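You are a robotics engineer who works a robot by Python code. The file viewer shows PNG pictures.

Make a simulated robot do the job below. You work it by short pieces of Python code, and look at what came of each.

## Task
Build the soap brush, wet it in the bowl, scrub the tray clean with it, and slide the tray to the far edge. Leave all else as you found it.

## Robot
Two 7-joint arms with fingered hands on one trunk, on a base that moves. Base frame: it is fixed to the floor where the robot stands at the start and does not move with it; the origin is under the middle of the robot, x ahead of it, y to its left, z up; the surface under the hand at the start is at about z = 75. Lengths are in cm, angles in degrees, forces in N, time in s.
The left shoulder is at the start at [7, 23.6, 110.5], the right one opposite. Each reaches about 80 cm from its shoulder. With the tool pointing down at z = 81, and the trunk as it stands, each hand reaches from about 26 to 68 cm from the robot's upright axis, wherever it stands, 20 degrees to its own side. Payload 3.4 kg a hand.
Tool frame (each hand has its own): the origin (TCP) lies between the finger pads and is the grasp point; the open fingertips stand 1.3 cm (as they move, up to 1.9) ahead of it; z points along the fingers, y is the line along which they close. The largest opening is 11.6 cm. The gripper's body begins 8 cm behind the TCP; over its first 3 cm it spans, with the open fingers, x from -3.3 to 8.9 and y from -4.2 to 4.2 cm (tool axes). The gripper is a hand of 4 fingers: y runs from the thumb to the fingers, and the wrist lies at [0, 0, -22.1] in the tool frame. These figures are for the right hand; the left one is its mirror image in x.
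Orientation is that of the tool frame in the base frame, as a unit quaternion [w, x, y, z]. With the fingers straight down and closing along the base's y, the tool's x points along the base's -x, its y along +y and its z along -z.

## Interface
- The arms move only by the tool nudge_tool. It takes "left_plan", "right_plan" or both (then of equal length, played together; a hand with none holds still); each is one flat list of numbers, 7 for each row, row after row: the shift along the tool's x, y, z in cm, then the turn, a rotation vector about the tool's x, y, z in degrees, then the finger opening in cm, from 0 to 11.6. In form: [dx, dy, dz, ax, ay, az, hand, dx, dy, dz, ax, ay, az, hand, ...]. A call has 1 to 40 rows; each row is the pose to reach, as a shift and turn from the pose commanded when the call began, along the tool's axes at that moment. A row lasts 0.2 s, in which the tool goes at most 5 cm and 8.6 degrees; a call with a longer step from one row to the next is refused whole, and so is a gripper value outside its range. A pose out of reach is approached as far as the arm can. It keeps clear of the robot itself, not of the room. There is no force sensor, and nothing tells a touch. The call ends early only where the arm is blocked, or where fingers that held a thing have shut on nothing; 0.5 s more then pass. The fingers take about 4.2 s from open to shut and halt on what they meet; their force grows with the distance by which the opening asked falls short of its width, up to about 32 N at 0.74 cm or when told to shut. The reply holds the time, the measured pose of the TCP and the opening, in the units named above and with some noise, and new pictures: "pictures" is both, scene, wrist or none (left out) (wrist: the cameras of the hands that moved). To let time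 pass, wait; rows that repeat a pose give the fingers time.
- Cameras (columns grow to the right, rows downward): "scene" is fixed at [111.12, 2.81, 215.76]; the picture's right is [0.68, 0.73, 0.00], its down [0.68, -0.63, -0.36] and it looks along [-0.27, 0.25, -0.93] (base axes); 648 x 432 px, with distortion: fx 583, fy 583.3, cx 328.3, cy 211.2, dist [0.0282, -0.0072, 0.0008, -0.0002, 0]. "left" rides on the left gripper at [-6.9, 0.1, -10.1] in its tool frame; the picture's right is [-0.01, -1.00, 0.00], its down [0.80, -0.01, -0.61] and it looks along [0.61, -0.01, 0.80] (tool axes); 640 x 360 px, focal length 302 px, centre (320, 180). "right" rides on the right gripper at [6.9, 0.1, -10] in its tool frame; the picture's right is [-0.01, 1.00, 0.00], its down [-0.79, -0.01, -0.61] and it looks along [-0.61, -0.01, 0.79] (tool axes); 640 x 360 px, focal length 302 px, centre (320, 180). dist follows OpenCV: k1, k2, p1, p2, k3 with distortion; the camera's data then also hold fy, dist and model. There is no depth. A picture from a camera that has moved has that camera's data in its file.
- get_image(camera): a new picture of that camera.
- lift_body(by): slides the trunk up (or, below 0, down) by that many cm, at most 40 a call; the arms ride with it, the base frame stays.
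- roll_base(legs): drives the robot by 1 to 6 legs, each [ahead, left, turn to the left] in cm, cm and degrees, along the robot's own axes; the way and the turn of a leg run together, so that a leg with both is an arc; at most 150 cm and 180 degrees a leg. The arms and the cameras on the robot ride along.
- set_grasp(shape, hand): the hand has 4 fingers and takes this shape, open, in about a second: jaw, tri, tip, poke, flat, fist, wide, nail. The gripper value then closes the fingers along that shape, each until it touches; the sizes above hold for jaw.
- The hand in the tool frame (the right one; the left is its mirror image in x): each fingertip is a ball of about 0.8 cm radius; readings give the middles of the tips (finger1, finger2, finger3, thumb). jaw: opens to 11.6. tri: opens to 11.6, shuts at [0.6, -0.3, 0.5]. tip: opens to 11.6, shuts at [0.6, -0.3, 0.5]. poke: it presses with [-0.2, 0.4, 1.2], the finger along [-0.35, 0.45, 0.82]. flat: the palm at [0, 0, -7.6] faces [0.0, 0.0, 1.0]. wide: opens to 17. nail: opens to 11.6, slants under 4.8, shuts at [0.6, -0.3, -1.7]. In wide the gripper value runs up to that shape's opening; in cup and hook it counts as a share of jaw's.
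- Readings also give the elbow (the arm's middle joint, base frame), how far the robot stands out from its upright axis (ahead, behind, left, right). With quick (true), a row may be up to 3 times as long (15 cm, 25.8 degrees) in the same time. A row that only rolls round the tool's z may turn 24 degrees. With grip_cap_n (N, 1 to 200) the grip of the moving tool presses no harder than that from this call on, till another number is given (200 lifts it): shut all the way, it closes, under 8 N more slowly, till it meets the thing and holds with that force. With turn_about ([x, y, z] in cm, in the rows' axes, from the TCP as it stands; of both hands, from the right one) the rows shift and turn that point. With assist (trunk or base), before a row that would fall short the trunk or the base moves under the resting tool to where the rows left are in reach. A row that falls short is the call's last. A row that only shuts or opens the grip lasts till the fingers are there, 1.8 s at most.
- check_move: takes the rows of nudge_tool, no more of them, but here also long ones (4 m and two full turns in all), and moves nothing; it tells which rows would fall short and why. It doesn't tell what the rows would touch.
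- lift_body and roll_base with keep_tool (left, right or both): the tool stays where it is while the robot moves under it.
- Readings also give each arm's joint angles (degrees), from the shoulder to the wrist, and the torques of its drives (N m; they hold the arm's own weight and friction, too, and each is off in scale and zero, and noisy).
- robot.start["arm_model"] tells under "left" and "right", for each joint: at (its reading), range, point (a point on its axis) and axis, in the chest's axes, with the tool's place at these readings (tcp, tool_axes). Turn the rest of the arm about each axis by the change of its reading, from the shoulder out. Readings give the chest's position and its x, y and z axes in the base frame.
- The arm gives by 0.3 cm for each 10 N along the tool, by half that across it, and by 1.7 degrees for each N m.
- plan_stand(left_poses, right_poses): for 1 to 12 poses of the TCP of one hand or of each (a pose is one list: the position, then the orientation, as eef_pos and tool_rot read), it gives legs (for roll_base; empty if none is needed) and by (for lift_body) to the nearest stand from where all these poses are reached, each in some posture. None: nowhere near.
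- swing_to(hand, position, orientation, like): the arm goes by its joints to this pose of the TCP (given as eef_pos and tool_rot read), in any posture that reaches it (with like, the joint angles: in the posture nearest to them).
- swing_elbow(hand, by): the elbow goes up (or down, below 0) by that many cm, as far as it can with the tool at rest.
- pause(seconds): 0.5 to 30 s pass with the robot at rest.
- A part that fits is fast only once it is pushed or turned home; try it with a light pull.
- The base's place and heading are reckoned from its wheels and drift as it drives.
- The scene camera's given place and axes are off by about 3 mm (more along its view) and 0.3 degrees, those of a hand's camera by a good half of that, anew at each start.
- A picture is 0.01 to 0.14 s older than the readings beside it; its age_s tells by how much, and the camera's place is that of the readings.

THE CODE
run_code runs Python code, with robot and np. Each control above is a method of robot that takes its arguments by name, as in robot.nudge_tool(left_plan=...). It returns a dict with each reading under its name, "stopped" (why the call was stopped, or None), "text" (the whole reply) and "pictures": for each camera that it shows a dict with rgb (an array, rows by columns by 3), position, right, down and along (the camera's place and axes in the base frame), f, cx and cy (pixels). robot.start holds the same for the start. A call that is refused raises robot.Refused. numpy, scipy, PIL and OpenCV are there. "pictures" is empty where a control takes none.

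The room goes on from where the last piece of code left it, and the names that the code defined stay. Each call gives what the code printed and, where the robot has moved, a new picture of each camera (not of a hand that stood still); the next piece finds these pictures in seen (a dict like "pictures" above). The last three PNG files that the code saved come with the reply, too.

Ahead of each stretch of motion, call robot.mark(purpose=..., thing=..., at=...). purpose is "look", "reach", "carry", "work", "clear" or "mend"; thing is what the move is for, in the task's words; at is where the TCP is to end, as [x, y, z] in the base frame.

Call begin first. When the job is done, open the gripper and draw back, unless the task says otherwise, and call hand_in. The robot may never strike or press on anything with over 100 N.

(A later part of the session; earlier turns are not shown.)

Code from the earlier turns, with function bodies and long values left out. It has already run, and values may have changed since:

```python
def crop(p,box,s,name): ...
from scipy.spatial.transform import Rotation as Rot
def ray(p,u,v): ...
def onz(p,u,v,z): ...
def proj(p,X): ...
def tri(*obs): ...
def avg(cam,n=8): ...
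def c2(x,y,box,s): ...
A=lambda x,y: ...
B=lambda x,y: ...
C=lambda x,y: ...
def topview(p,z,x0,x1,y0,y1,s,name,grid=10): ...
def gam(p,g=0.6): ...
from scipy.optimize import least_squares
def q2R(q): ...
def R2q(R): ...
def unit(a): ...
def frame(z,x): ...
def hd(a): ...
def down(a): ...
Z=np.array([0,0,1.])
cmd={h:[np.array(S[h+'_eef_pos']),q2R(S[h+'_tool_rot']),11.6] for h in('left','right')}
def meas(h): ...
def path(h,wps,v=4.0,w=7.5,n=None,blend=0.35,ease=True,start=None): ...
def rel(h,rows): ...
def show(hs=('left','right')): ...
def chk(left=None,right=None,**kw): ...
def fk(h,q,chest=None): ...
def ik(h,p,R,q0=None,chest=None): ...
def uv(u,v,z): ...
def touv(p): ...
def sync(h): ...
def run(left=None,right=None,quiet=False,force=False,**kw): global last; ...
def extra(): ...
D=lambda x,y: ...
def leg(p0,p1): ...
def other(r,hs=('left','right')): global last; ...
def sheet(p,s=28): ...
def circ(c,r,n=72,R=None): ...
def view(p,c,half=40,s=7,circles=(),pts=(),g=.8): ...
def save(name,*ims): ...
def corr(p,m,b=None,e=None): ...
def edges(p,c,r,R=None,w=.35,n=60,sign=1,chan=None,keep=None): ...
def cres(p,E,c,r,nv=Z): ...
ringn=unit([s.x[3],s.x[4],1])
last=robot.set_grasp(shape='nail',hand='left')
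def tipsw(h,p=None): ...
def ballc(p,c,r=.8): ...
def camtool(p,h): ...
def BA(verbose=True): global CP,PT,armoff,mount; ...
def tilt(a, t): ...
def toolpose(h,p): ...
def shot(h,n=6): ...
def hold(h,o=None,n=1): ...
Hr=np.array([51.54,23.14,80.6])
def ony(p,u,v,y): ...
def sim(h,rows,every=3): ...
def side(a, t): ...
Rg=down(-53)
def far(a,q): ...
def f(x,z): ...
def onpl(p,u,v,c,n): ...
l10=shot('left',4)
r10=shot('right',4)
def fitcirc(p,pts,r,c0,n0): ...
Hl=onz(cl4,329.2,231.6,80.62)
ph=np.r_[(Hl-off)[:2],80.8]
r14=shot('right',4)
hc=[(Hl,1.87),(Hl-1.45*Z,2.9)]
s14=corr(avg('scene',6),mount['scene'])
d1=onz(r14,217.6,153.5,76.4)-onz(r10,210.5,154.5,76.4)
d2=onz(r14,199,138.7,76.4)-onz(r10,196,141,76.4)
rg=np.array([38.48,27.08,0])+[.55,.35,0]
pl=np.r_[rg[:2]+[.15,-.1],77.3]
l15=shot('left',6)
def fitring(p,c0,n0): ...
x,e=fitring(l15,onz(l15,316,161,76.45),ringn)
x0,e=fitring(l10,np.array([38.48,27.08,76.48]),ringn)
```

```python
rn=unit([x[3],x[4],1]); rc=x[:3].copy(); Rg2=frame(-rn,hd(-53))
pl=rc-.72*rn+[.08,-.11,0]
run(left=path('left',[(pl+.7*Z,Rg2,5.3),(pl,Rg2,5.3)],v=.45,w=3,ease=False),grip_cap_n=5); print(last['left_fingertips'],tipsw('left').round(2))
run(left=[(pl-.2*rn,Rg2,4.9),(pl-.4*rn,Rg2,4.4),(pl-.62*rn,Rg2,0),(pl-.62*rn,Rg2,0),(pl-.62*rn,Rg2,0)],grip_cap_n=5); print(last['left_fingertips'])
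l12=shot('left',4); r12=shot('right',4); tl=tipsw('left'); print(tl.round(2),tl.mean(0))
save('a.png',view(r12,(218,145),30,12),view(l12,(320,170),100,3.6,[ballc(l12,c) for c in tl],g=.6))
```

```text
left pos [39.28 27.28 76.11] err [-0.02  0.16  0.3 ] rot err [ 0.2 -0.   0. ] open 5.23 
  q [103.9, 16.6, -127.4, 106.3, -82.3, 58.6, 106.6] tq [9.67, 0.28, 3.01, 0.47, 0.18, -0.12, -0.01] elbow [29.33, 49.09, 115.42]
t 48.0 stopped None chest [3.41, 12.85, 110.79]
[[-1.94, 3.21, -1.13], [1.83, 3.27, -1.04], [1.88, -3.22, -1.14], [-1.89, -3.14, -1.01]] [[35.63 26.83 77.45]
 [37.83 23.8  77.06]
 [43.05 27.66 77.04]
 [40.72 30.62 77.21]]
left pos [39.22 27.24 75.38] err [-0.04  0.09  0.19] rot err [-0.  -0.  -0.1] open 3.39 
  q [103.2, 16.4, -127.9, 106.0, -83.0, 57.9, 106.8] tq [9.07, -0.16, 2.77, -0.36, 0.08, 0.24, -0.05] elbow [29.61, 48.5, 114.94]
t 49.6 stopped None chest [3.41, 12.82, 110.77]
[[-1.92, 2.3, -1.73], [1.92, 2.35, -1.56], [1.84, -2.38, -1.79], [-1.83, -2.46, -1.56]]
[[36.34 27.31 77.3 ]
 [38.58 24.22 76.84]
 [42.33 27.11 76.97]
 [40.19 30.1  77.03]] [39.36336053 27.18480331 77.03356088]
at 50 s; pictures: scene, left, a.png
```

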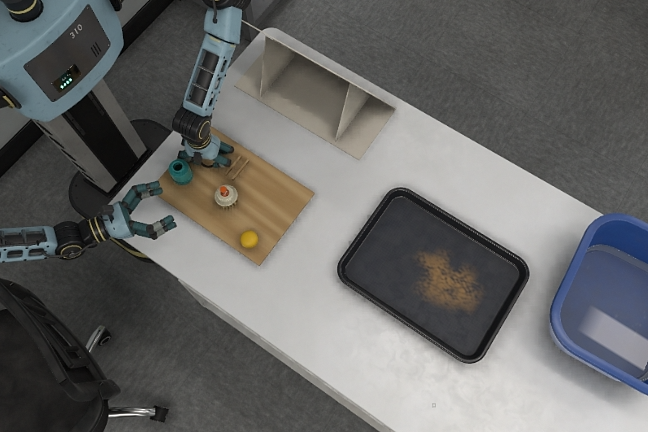

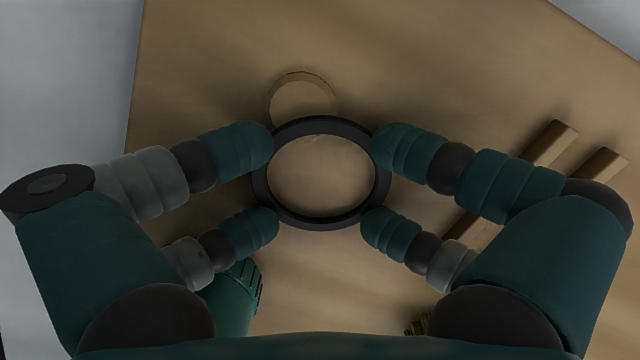

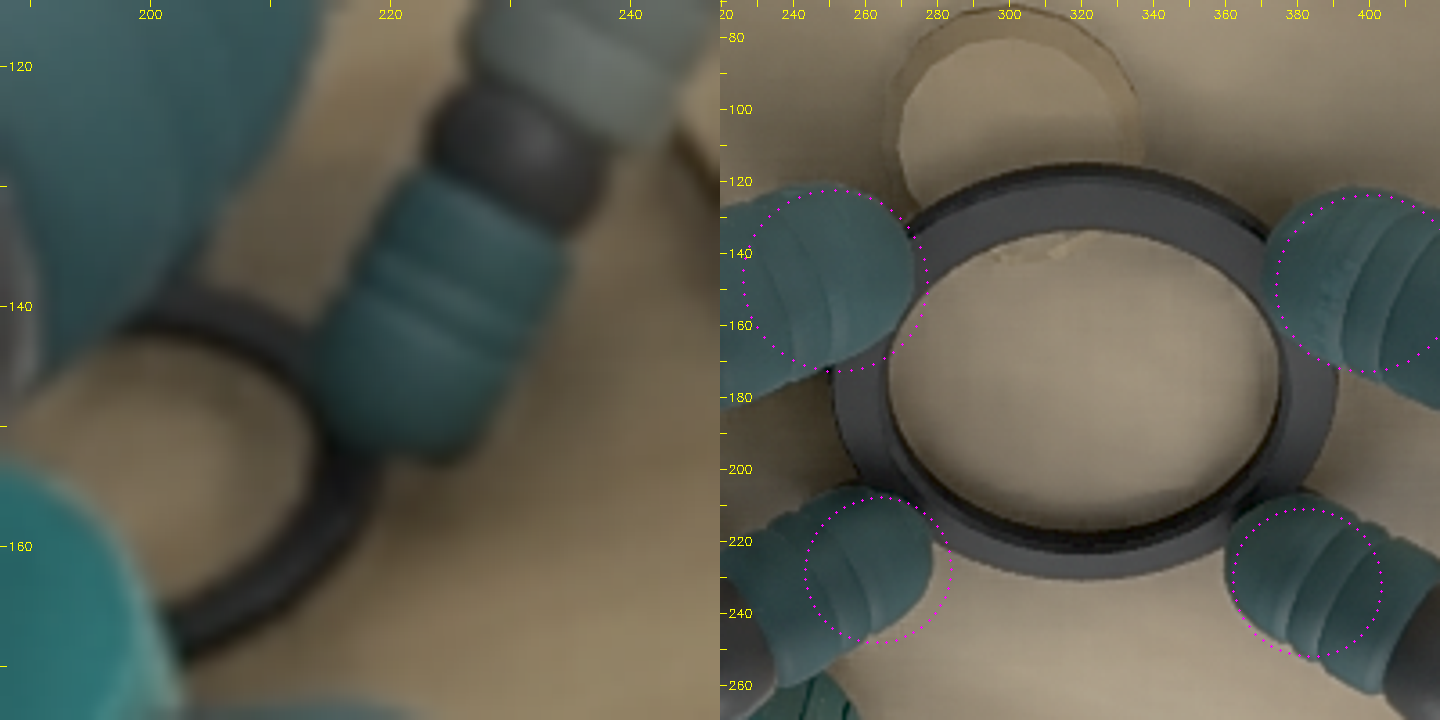

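```python
pl=cmd['left'][0].copy(); ph=np.array([51.63+.08,23.36,80.7])
robot.mark(purpose='carry',thing='seal ring of the soap brush',at=[51.6,23.3,79])
rows=[(pl+d*Z,Rg2,0) for d in(.5,1.3)]
rows+=path('left',[(np.r_[pl[:2]+[1,0],83.5],Rg,None),(ph+2.8*Z,Rg,None),(ph,Rg,None)],v=2.0,blend=.22,start=rows[-1])
run(left=rows); print(last['left_fingertips'])
l14=shot('left',4); r14=shot('right',4)
save('a.png',view(r14,Hr,50,7.2),view(l14,(320,160),90,4,hc,g=.6))
```

```text
left pos [51.47 23.38 80.73] err [-0.24  0.02  0.03] rot err [ 0.3  0.3 -0.2] open 2.97 
  q [100.3, 5.7, -118.6, 75.8, -72.1, 66.7, 88.2] tq [13.66, 0.22, 4.35, -0.97, -0.08, -0.01, 0.03] elbow [31.63, 43.58, 114.13]
t 53.2 stopped None chest [3.39, 12.94, 110.72]
[[-1.92, 2.3, -1.73], [1.84, 2.29, -1.68], [1.96, -2.32, -1.71], [-1.97, -2.29, -1.74]]
at 53 s; pictures: scene, left, a.png
```

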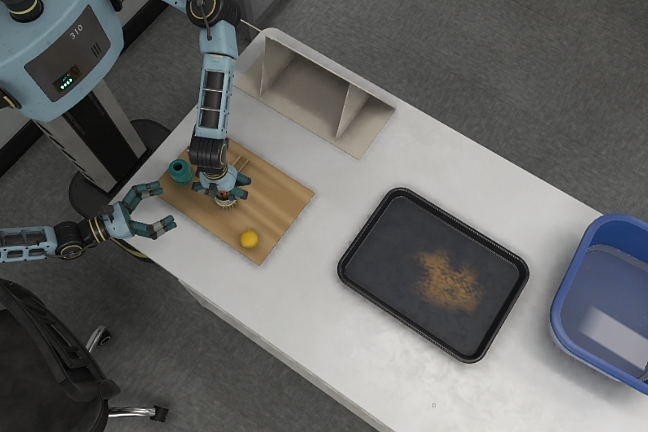

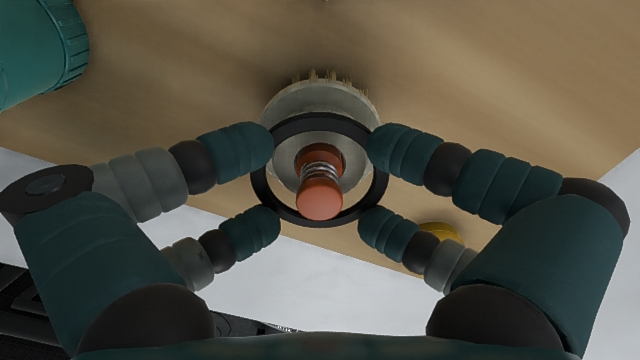

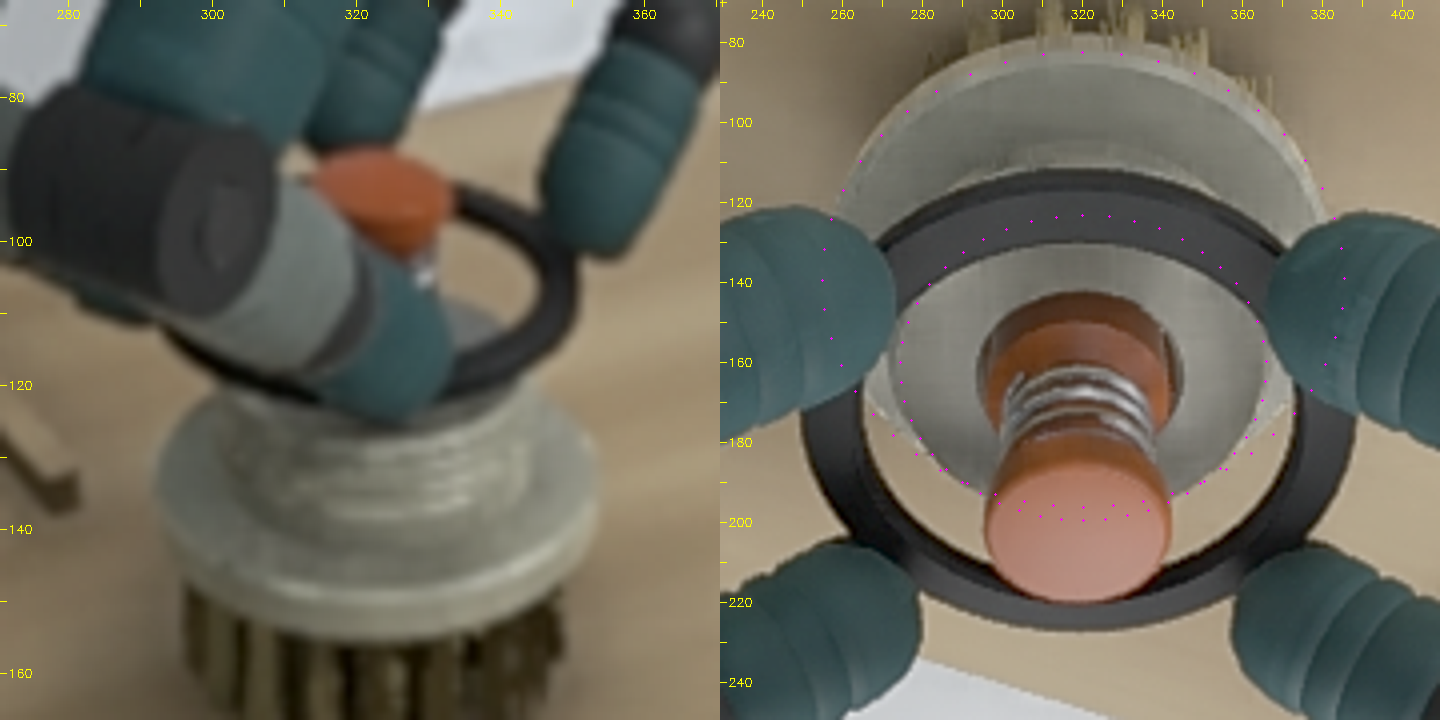

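```python
cR,nR,e=fitcirc(l14,[(319,116.8),(319,227.3),(249.5,173),(388.7,173),(271,135.5),(368,135.5),(262,204),(376.5,204)],2.65,[51.6,23.3,81.7],[0,0,1]); print(cR,nR,e)
for z in(80.5,80.6,80.7):
    a=onz(l14,293.3,162,z);b=onz(l14,345.3,162,z);c=onz(l14,319.5,142,z); r=np.linalg.norm(a-b)/2; print(z,r,(c+r*hd(-53)).round(2),'flange',(onz(l14,320,85.5,z-1.42)+2.88*hd(-53)).round(2))
print('right cam: head',onz(r14,322.7,131.2,79.2),'ring',onz(r14,322.3,105.5,cR[2]))
```

```text
[51.65045493 23.25115858 81.58303142] [ 0.02105492 -0.02213251  0.99953331] 0.027699231400491388
80.5 1.07079833675967 [51.64 23.27 80.5 ] flange [51.69 23.22 79.08]
80.6 1.0604767336110636 [51.6  23.32 80.6 ] flange [51.67 23.25 79.18]
80.7 1.0501551304624546 [51.56 23.37 80.7 ] flange [51.65 23.28 79.28]
right cam: head [51.6362432  23.08295585 79.2       ] ring [51.75978082 23.54389812 81.58303142]
at 53 s; pictures: none, as the robot has not moved
```

```python
run(left=path('left',[(ph-1.7*Z,Rg,None)],v=.45,ease=False)); print(last['left_fingertips'])
r15=shot('right',3)
robot.mark(purpose='clear',thing='seal ring of the soap brush',at=list(ph+4*Z))
run(left=[(ph-1.7*Z,Rg,3.6),(ph-1.65*Z,Rg,4.2),(ph-1.5*Z,Rg,4.8),(ph-1.2*Z,Rg,5.4),(ph-.4*Z,Rg,6),(ph+1.2*Z,Rg,6.6),(ph+3*Z,Rg,7.2),(ph+4*Z,Rg,7.6)])
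l16=shot('left',4); r16=shot('right',4)
save('a.png',view(r15,Hr,50,5),view(r16,Hr,50,5),view(l16,Hr,70,3.6,g=.6))
```

```text
left pos [51.61 23.43 78.98] err [-0.1   0.07 -0.02] rot err [ 0.3  0.3 -0.2] open 2.97 
  q [98.4, 5.1, -119.6, 74.8, -73.1, 65.3, 88.1] tq [13.28, 0.45, 4.02, -1.43, -0.07, 0.03, 0.04] elbow [31.75, 43.24, 113.27]
t 54.3 stopped None chest [3.39, 12.95, 110.72]
[[-1.92, 2.3, -1.73], [1.84, 2.29, -1.68], [1.96, -2.32, -1.71], [-1.97, -2.29, -1.74]]
left pos [51.71 23.25 84.72] err [ 0.   -0.11  0.02] rot err [ 0.3  0.  -0.1] open 7.21 
  q [104.2, 7.2, -116.0, 77.7, -70.2, 70.6, 88.2] tq [13.98, 0.71, 4.56, -1.74, 0.03, 0.13, -0.04] elbow [31.11, 44.16, 116.32]
t 57.1 stopped None chest [3.38, 12.94, 110.72]
at 57 s; pictures: scene, left, a.png
```

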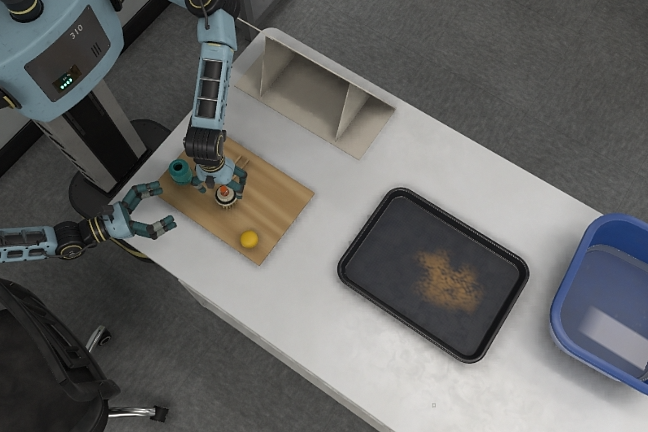

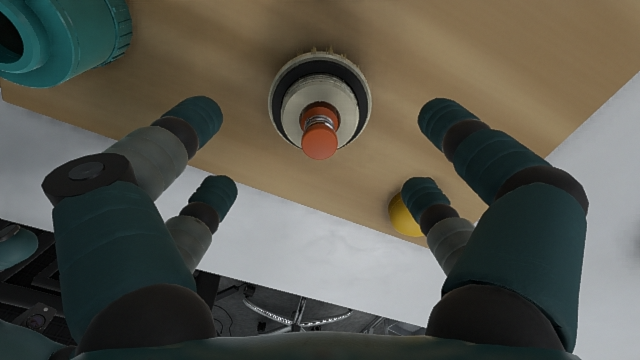

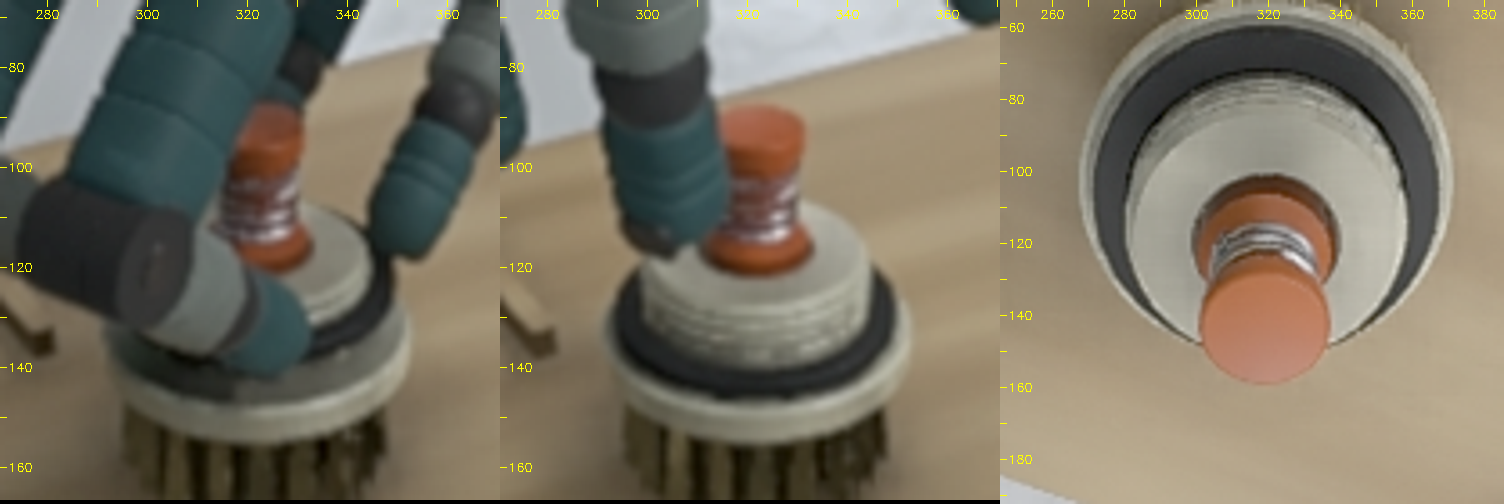

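```python
pt=np.array([38.6,18.9,80.3])
robot.mark(purpose='reach',thing='tank of the soap brush',at=list(pt))
last=robot.set_grasp(shape='jaw',hand='left'); cmd['left'][2]=11.6
run(left=path('left',[(pt+5*Z,Rg,7.2),(pt,Rg,5.8)],v=1.9,blend=.3),grip_cap_n=200); print(last['left_fingertips'])
l17=shot('left',4); T=np.array([38.53,18.97,81.72])
save('a.png',view(l17,(320,170),130,3.6,[(T,1.15),(T,1.58),(T-.7*Z,2.5)],g=.6))
```

```text
left pos [38.55 19.   80.24] err [-0.05  0.1  -0.06] rot err [ 0.3  0.1 -0.1] open 4.47 
  q [108.5, 6.9, -120.9, 107.1, -78.7, 58.4, 116.2] tq [10.95, 2.18, 4.25, -0.45, -0.05, 0.04, 0.06] elbow [30.86, 43.9, 118.21]
t 60.9 stopped None chest [3.35, 12.94, 110.68]
[[-1.91, 2.76, 0.43], [1.98, 2.83, 0.42], [1.88, -2.98, 0.42], [-1.87, -2.92, 0.44]]
at 61 s; pictures: scene, left, a.png
```

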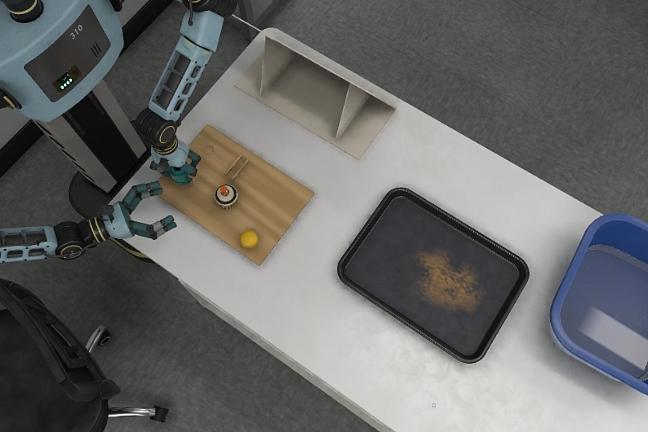

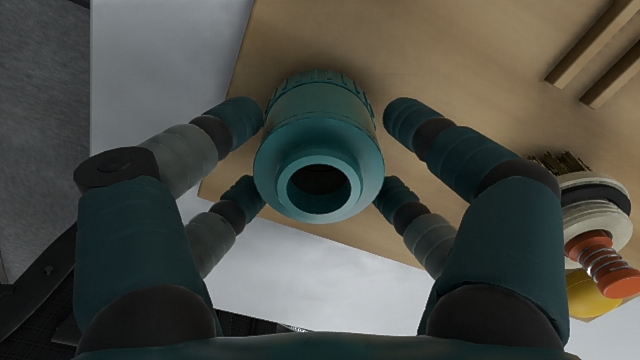

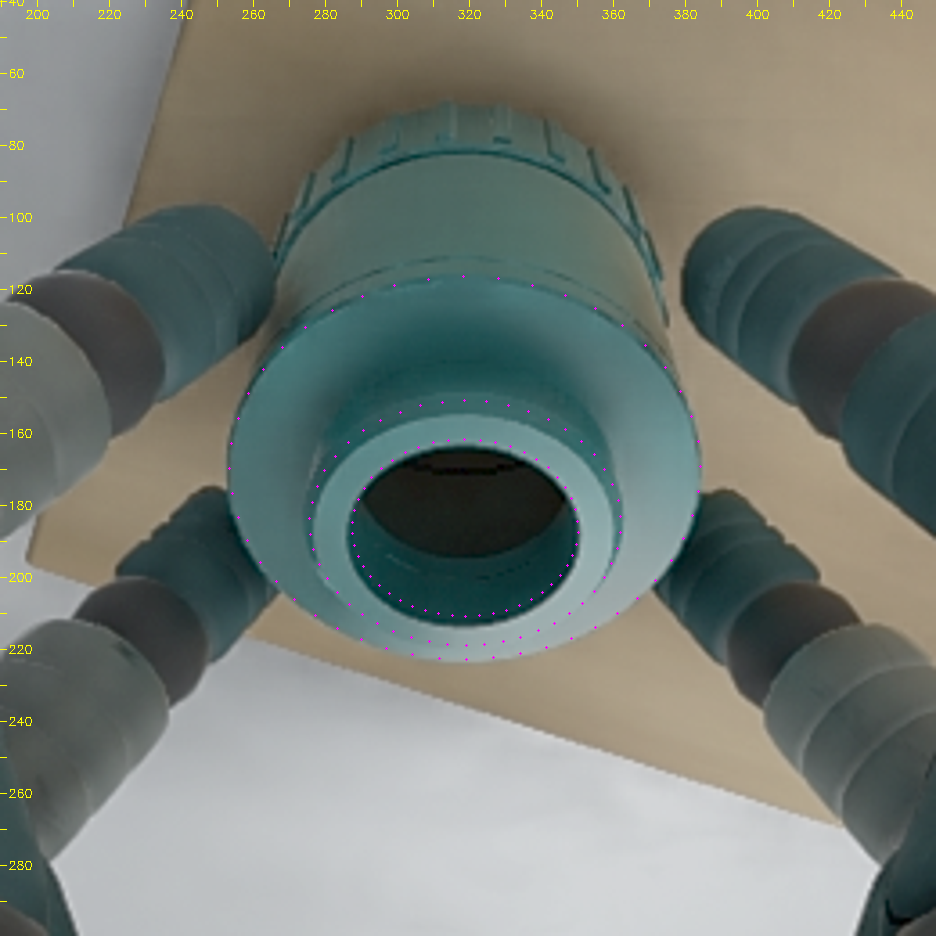

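```python
run(left=hold('left',0),grip_cap_n=25); print(last['left_fingertips'])
l18=shot('left',4)
save('a.png',view(l18,(320,170),130,3.6,[(T,1.15),(T,1.58),(T-.7*Z,2.5)],g=.6))
```

```text
left pos [38.55 19.   80.24] err [-0.05  0.1  -0.06] rot err [ 0.4  0.1 -0.1] open 3.24 
  q [108.5, 6.9, -120.9, 107.1, -78.7, 58.4, 116.2] tq [11.29, 1.34, 4.28, -0.86, 0.03, 0.05, -0.02] elbow [30.86, 43.9, 118.21]
t 62.7 stopped None chest [3.35, 12.94, 110.67]
[[-1.86, 2.41, 0.46], [1.91, 2.48, 0.39], [1.88, -2.42, 0.44], [-1.95, -2.13, 0.33]]
at 63 s; pictures: scene, left, a.png
```

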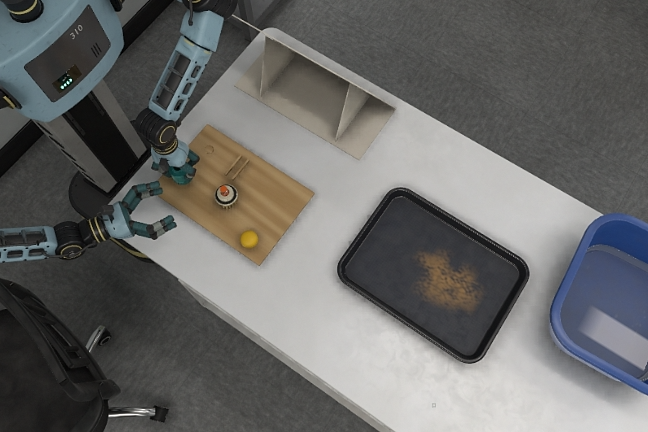

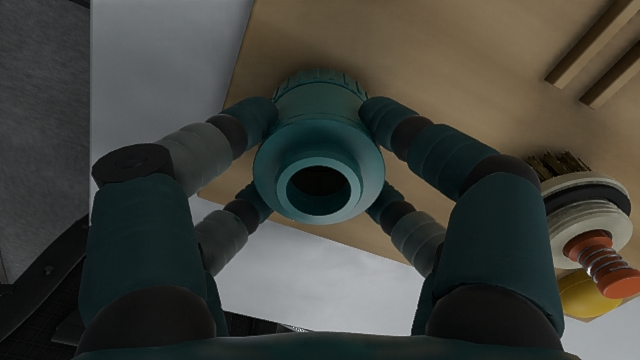

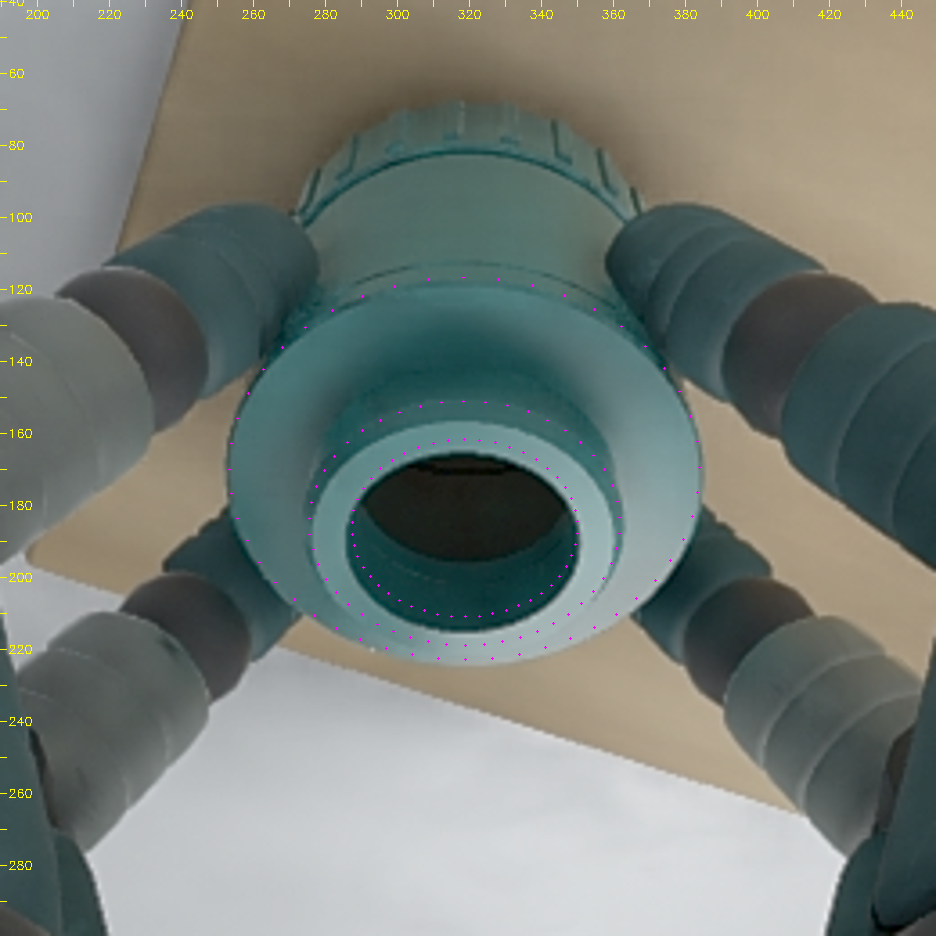

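```python
ph=np.array([51.63+.05,23.3,85.4]); A0=20
robot.mark(purpose='carry',thing='tank of the soap brush',at=[51.6,23.3,84.5])
run(left=path('left',[(pt+[1.2,.8,7.9],down(-40),None),(ph+2.8*Z,down(A0-4),None),(ph,down(A0),None)],v=2.4,w=8,blend=.22)); print(last['left_fingertips'])
l19=shot('left',5); r19=shot('right',5)
Pl,Rl_=meas('left'); tb=Pl+Rl_.apply([0,0,4.2]); tc=[(tb,2.7),(tb+1.4*Z,2.7),(Hl-1.42*Z,2.88)]
save('a.png',view(r19,Hr+Z,55,6.5,tc),view(l19,(320,130),100,3.6,tc,g=.6))
```

```text
left pos [51.45 23.32 85.46] err [-0.23  0.02  0.06] rot err [ 0.4 -0.1 -0.4] open 3.24 
  q [110.4, 4.2, -123.3, 77.8, -61.2, 66.1, 158.4] tq [13.23, 2.01, 4.06, -1.55, -0.04, -0.03, 0.03] elbow [30.78, 42.76, 118.76]
t 65.8 stopped None chest [3.39, 12.94, 110.74]
[[-1.86, 2.41, 0.46], [1.91, 2.48, 0.39], [1.88, -2.42, 0.44], [-1.94, -2.28, 0.38]]
at 66 s; pictures: scene, left, a.png
```

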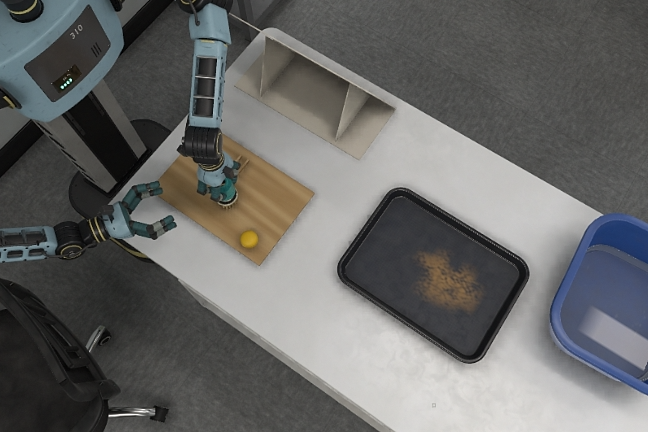

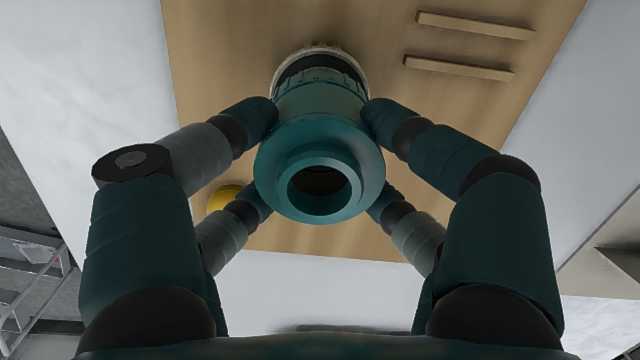

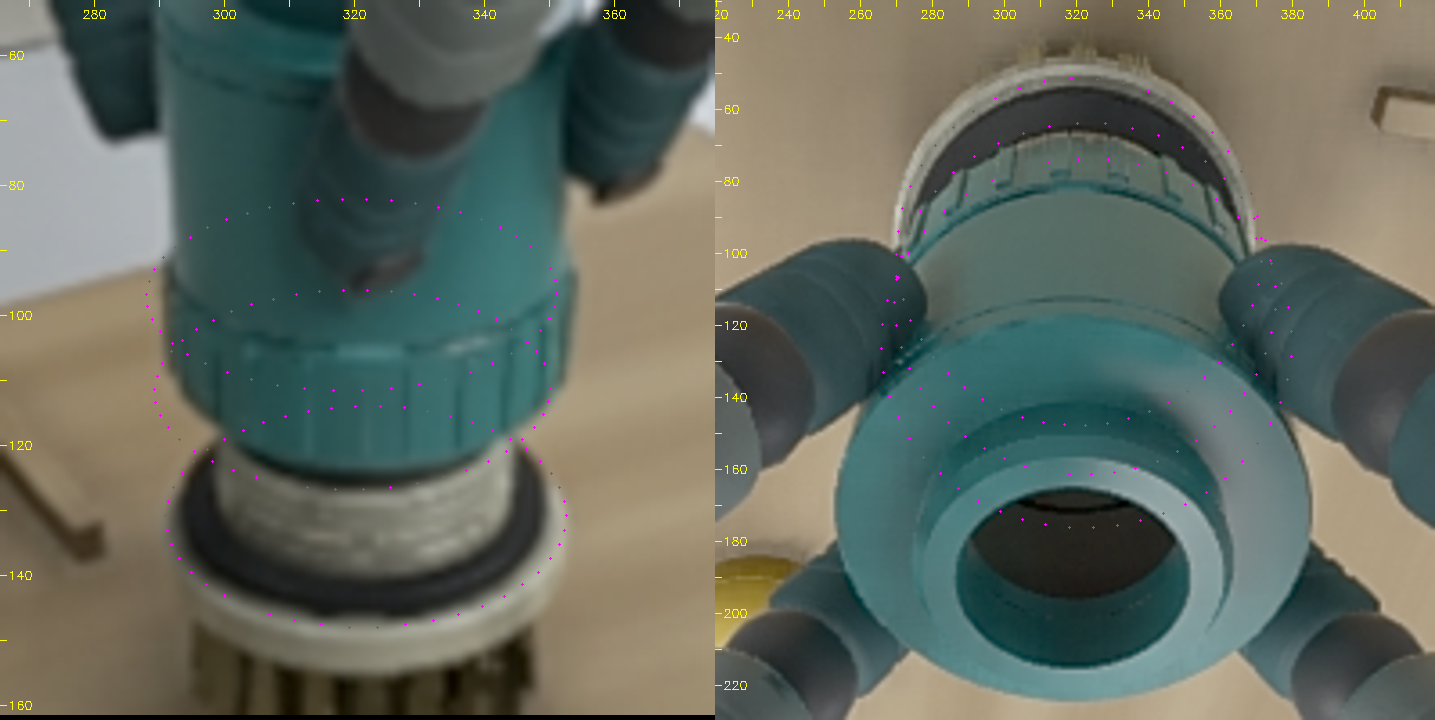

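```python
save('a.png',view(r19,(322,130),45,12,g=.4))
```

```text
at 66 s; pictures: a.png
```

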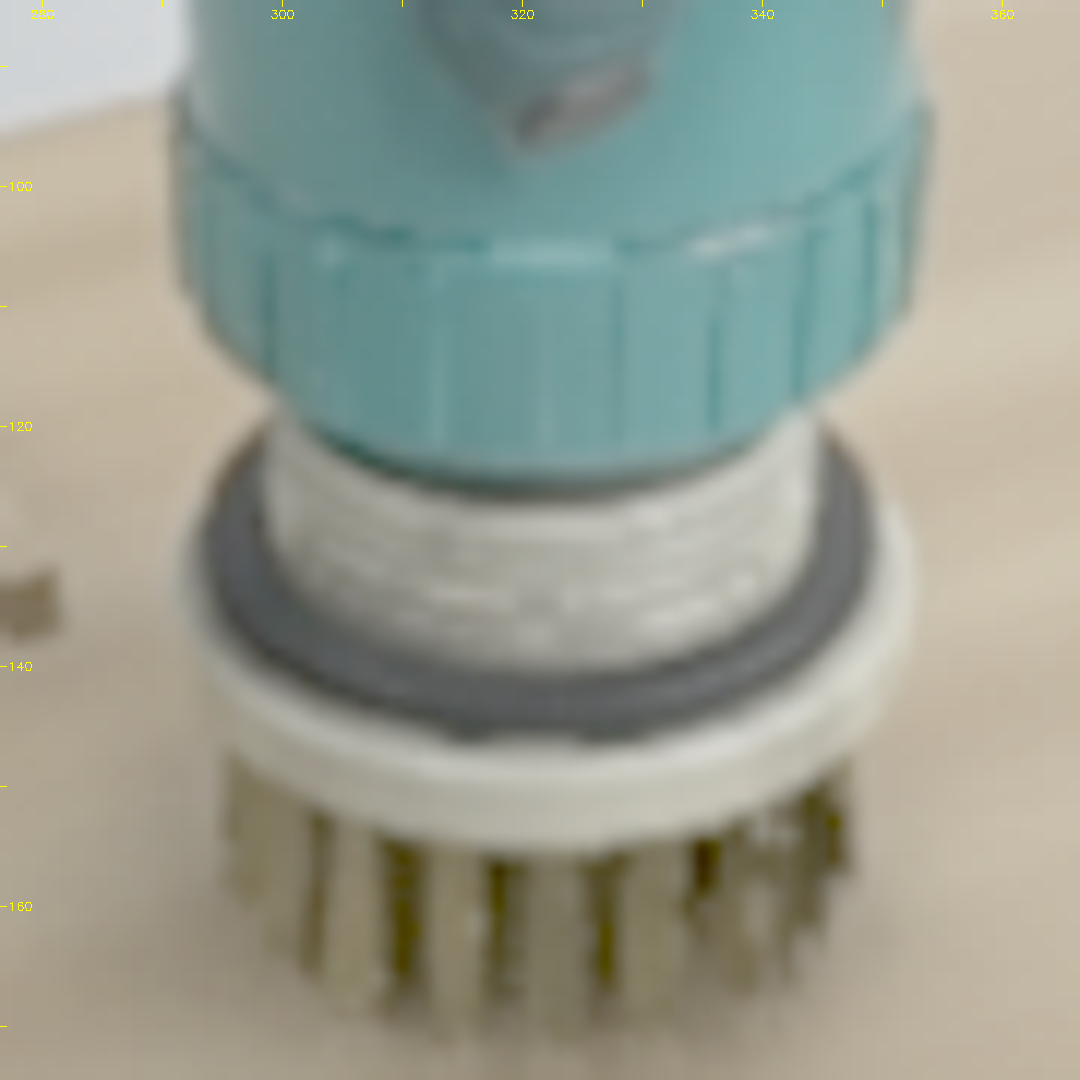

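```python
run(left=path('left',[(np.r_[ph[:2],84.15],None,None)],v=.3,ease=False)); print(last['left_fingertips'])
l20=shot('left',4); r20=shot('right',4); print(toolpose('left',avg('left',4))[0])
save('a.png',view(r19,(322,125),50,5,g=.6),view(r20,(322,125),50,5,g=.6),view(l20,(320,130),100,2.5,g=.6))
```

```text
left pos [51.42 23.34 84.19] err [-0.26  0.04  0.04] rot err [ 0.4 -0.1 -0.5] open 3.24 
  q [109.1, 3.8, -124.0, 77.7, -62.0, 64.7, 158.7] tq [13.36, 1.55, 3.97, -2.01, -0.02, -0.02, 0.0] elbow [30.99, 42.36, 118.44]
t 67.2 stopped None chest [3.4, 12.95, 110.74]
[[-1.86, 2.41, 0.46], [1.91, 2.48, 0.39], [1.88, -2.42, 0.44], [-1.94, -2.28, 0.38]]
[51.49352426 23.2239351  84.13791243]
at 67 s; pictures: scene, left, a.png
```

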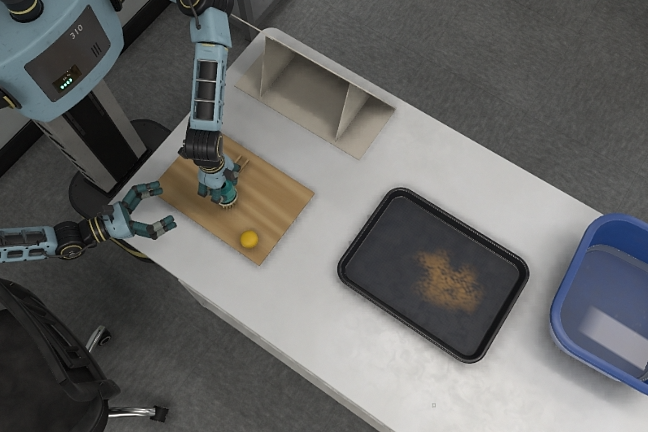

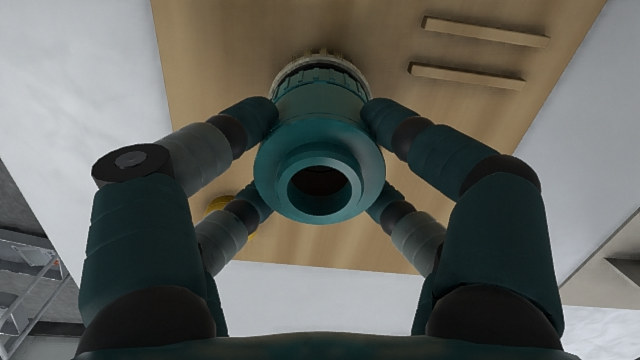

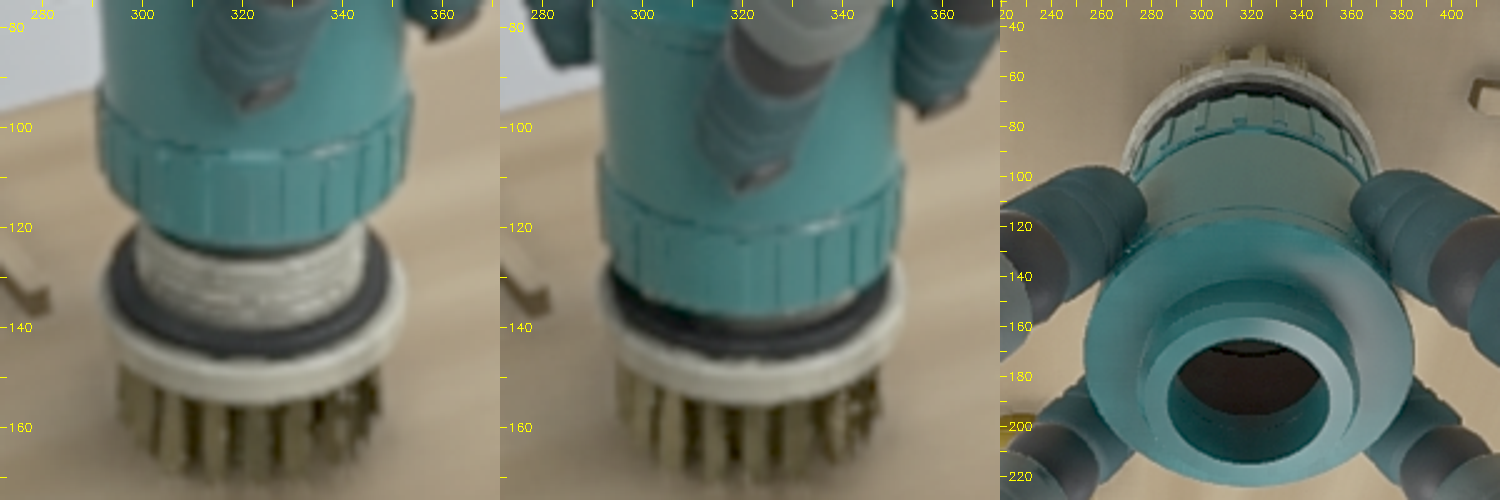

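```python
run(left=path('left',[(np.r_[ph[:2],83.7],None,None)],v=.25,ease=False)); print(last['left_fingertips'])
l21=shot('left',4); r21=shot('right',4); print(toolpose('left',avg('left',4))[0])
save('a.png',view(r20,(322,125),50,5,g=.6),view(r21,(322,125),50,5,g=.6),view(l21,(320,130),100,2.5,g=.6))
```

```text
left pos [51.57 23.27 84.03] err [-0.11 -0.03  0.33] rot err [ 0.3 -0.2 -0.5] open 3.28 
  q [108.9, 3.8, -124.1, 77.5, -62.1, 64.5, 158.5] tq [10.27, 0.66, 2.49, -1.12, -0.04, -0.05, -0.01] elbow [31.11, 42.74, 118.34]
t 68.2 stopped None chest [3.51, 12.89, 110.72]
[[-1.92, 2.25, 0.46], [1.86, 2.29, 0.48], [1.88, -2.42, 0.44], [-1.88, -2.2, 0.33]]
[51.60551717 23.23596836 83.96032126]
at 68 s; pictures: scene, a.png
```

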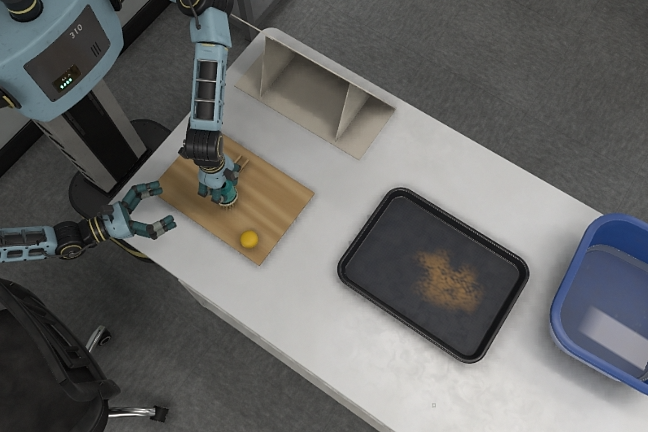

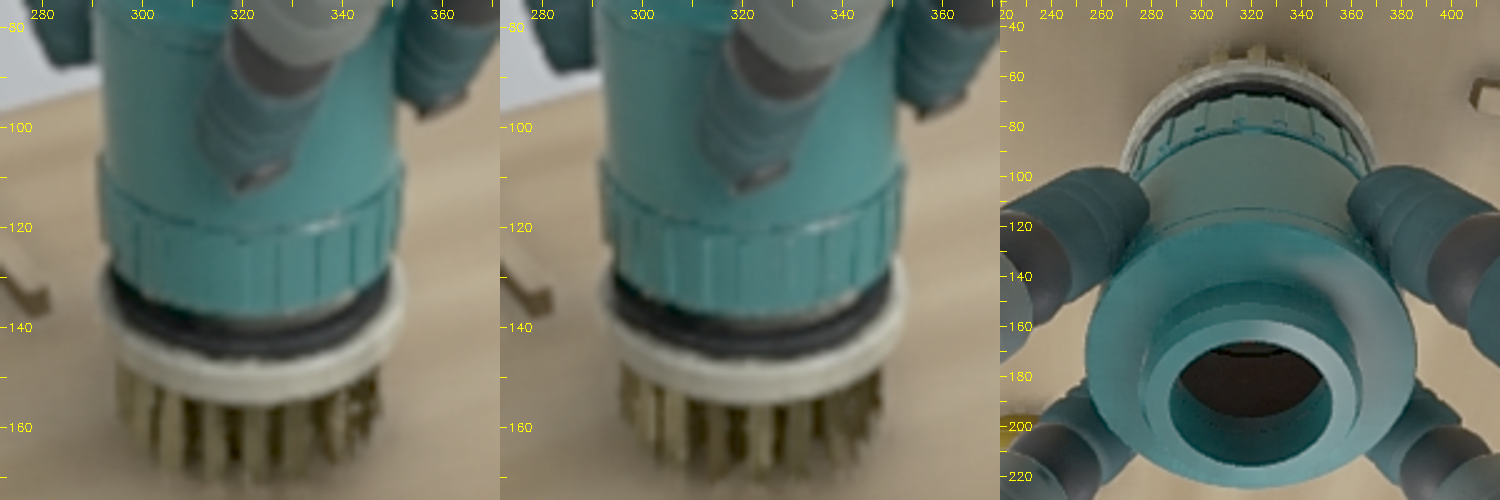

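```python
def roll(h,ang,step=15):
    p,R,o=cmd[h]; n=int(np.ceil(abs(ang)/step)); return [(p.copy(),R*Rot.from_euler('z',ang*(i+1)/n,degrees=True),o) for i in range(n)]
robot.mark(purpose='work',thing='tank of the soap brush',at=list(cmd['left'][0]))
run(left=roll('left',70,12)); print(last['left_fingertips'])
l22=shot('left',4); r22=shot('right',4); print(toolpose('left',avg('left',4))[0])
save('a.png',view(r21,(322,125),50,5,g=.6),view(r22,(322,125),50,5,g=.6),view(l22,(320,130),100,2.5,g=.6))
```

```text
left pos [51.59 23.3  83.98] err [-0.09  0.    0.28] rot err [ 0.2 -0.1 -0.3] open 3.28 
  q [103.9, 6.7, -117.1, 77.4, -70.1, 69.3, 91.1] tq [10.34, 0.56, 3.33, -0.7, 0.0, -0.17, -0.03] elbow [31.18, 44.06, 116.15]
t 70.1 stopped None chest [3.52, 12.92, 110.71]
[[-1.92, 2.25, 0.46], [1.86, 2.29, 0.48], [1.88, -2.42, 0.44], [-1.95, -2.29, 0.39]]
[51.60185059 23.30297075 83.90427651]
at 70 s; pictures: scene, left, a.png
```

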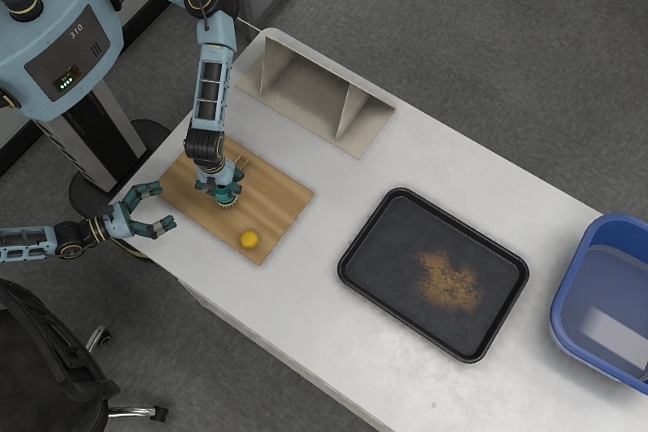

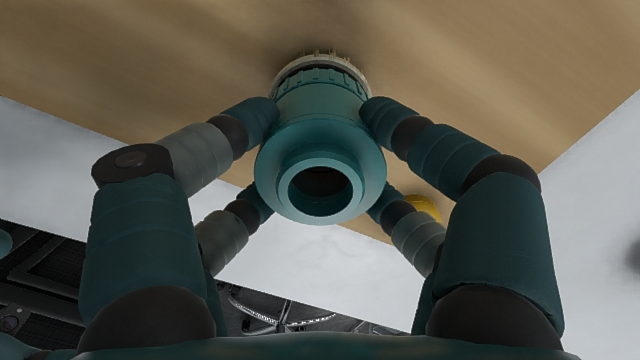

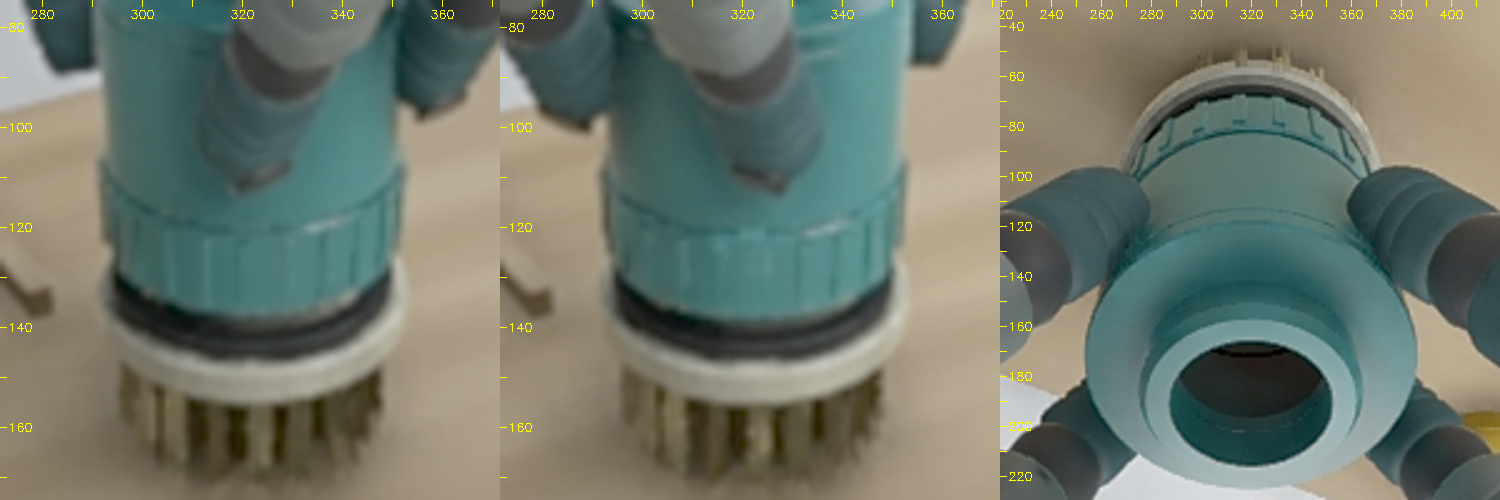

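```python
def screw(ang,dz,step=18):
    p,R,o=cmd['left']; p=p+dz*Z; n=int(np.ceil((ang-8)/step))
    return [(p,R*Rot.from_euler('z',8+(ang-8)*i/n,degrees=True),o) for i in range(n+1)]
run(left=screw(250,-.12)); print(last['left_fingertips'])
l23=shot('left',4); r23=shot('right',4); print(toolpose('left',avg('left',4))[0])
save('a.png',view(r22,(322,125),50,5,g=.6),view(r23,(322,125),50,5,g=.6),view(l23,(320,130),100,2.5,g=.6))
```

```text
Traceback (most recent call last):
  File "code53", line 5, in <module>
    run(left=screw(250,-.12)); print(last['left_fingertips'])
    ~~~^^^^^^^^^^^^^^^^^^^^^^
  File "code9", line 19, in run
    if 'every row is in reach' not in c['text'] and not force: raise RuntimeError('not run: '+c['text'])
                                                               ^^^^^^^^^^^^^^^^^^^^^^^^^^^^^^^^^^^^^^^^^
RuntimeError: not run: left hand would fall short: row 11, 12, 13, 14, 15 (row 11: joint 3, 7 at its end (1 is at the shoulder); short by 0.1 cm and 80.0 degrees; another posture of the arm reaches the last pose; with assist the robot looks for a place from which the rows are in reach)
left fingertips at the last pose, as now bent (base frame): [[52.6, 20.5, 83.2], [54.5, 23.8, 83.2], [50.4, 26.1, 83.2], [48.7, 22.8, 83.2]]
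at 70 s; pictures: scene
```

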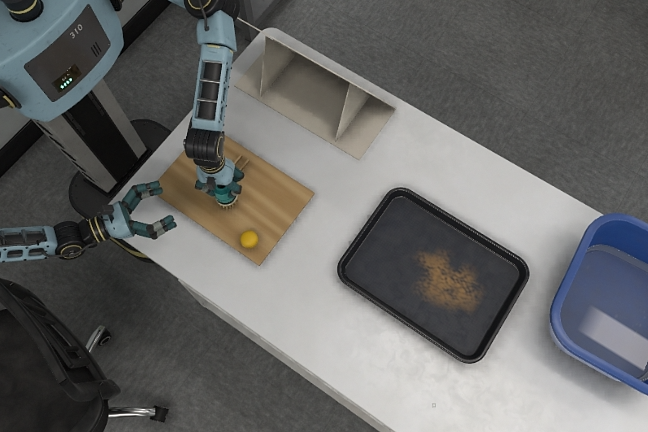

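```python
run(left=screw(130,-.07))
r23a=shot('right',3)
if abs(last['left_joint torques'][6])<.15: run(left=screw(120,-.07))
print(last['left_fingertips'])
l23=shot('left',4); r23=shot('right',4); print(toolpose('left',avg('left',4))[0])
save('a.png',view(r22,(322,125),50,4,g=.6),view(r23a,(322,125),50,4,g=.6),view(r23,(322,125),50,4,g=.6),view(l23,(320,130),100,2,g=.6))
```

```text
left pos [51.69 23.23 83.89] err [ 0.01 -0.07  0.26] rot err [ 0.2 -0.1  0.1] open 3.28 
  q [97.5, 9.4, -108.3, 77.6, -79.1, 75.0, -36.7] tq [10.3, 0.68, 3.35, 0.1, 0.19, 0.36, -0.07] elbow [31.42, 45.46, 113.24]
t 72.3 stopped None chest [3.65, 12.72, 110.71]
left pos [51.6  23.23 83.75] err [-0.08 -0.07  0.19] rot err [ 0.4 -0.  -0.1] open 3.29 
  q [94.0, 10.1, -103.7, 77.4, -83.5, 78.4, -156.3] tq [11.02, 0.58, 3.22, -0.38, -0.05, 0.39, -0.04] elbow [31.65, 45.44, 111.84]
t 74.6 stopped None chest [3.56, 12.82, 110.71]
[[-1.92, 2.25, 0.46], [1.86, 2.29, 0.48], [1.88, -2.42, 0.44], [-1.81, -2.18, 0.39]]
[51.61151037 23.13383955 83.69669704]
at 75 s; pictures: scene, left, a.png
```

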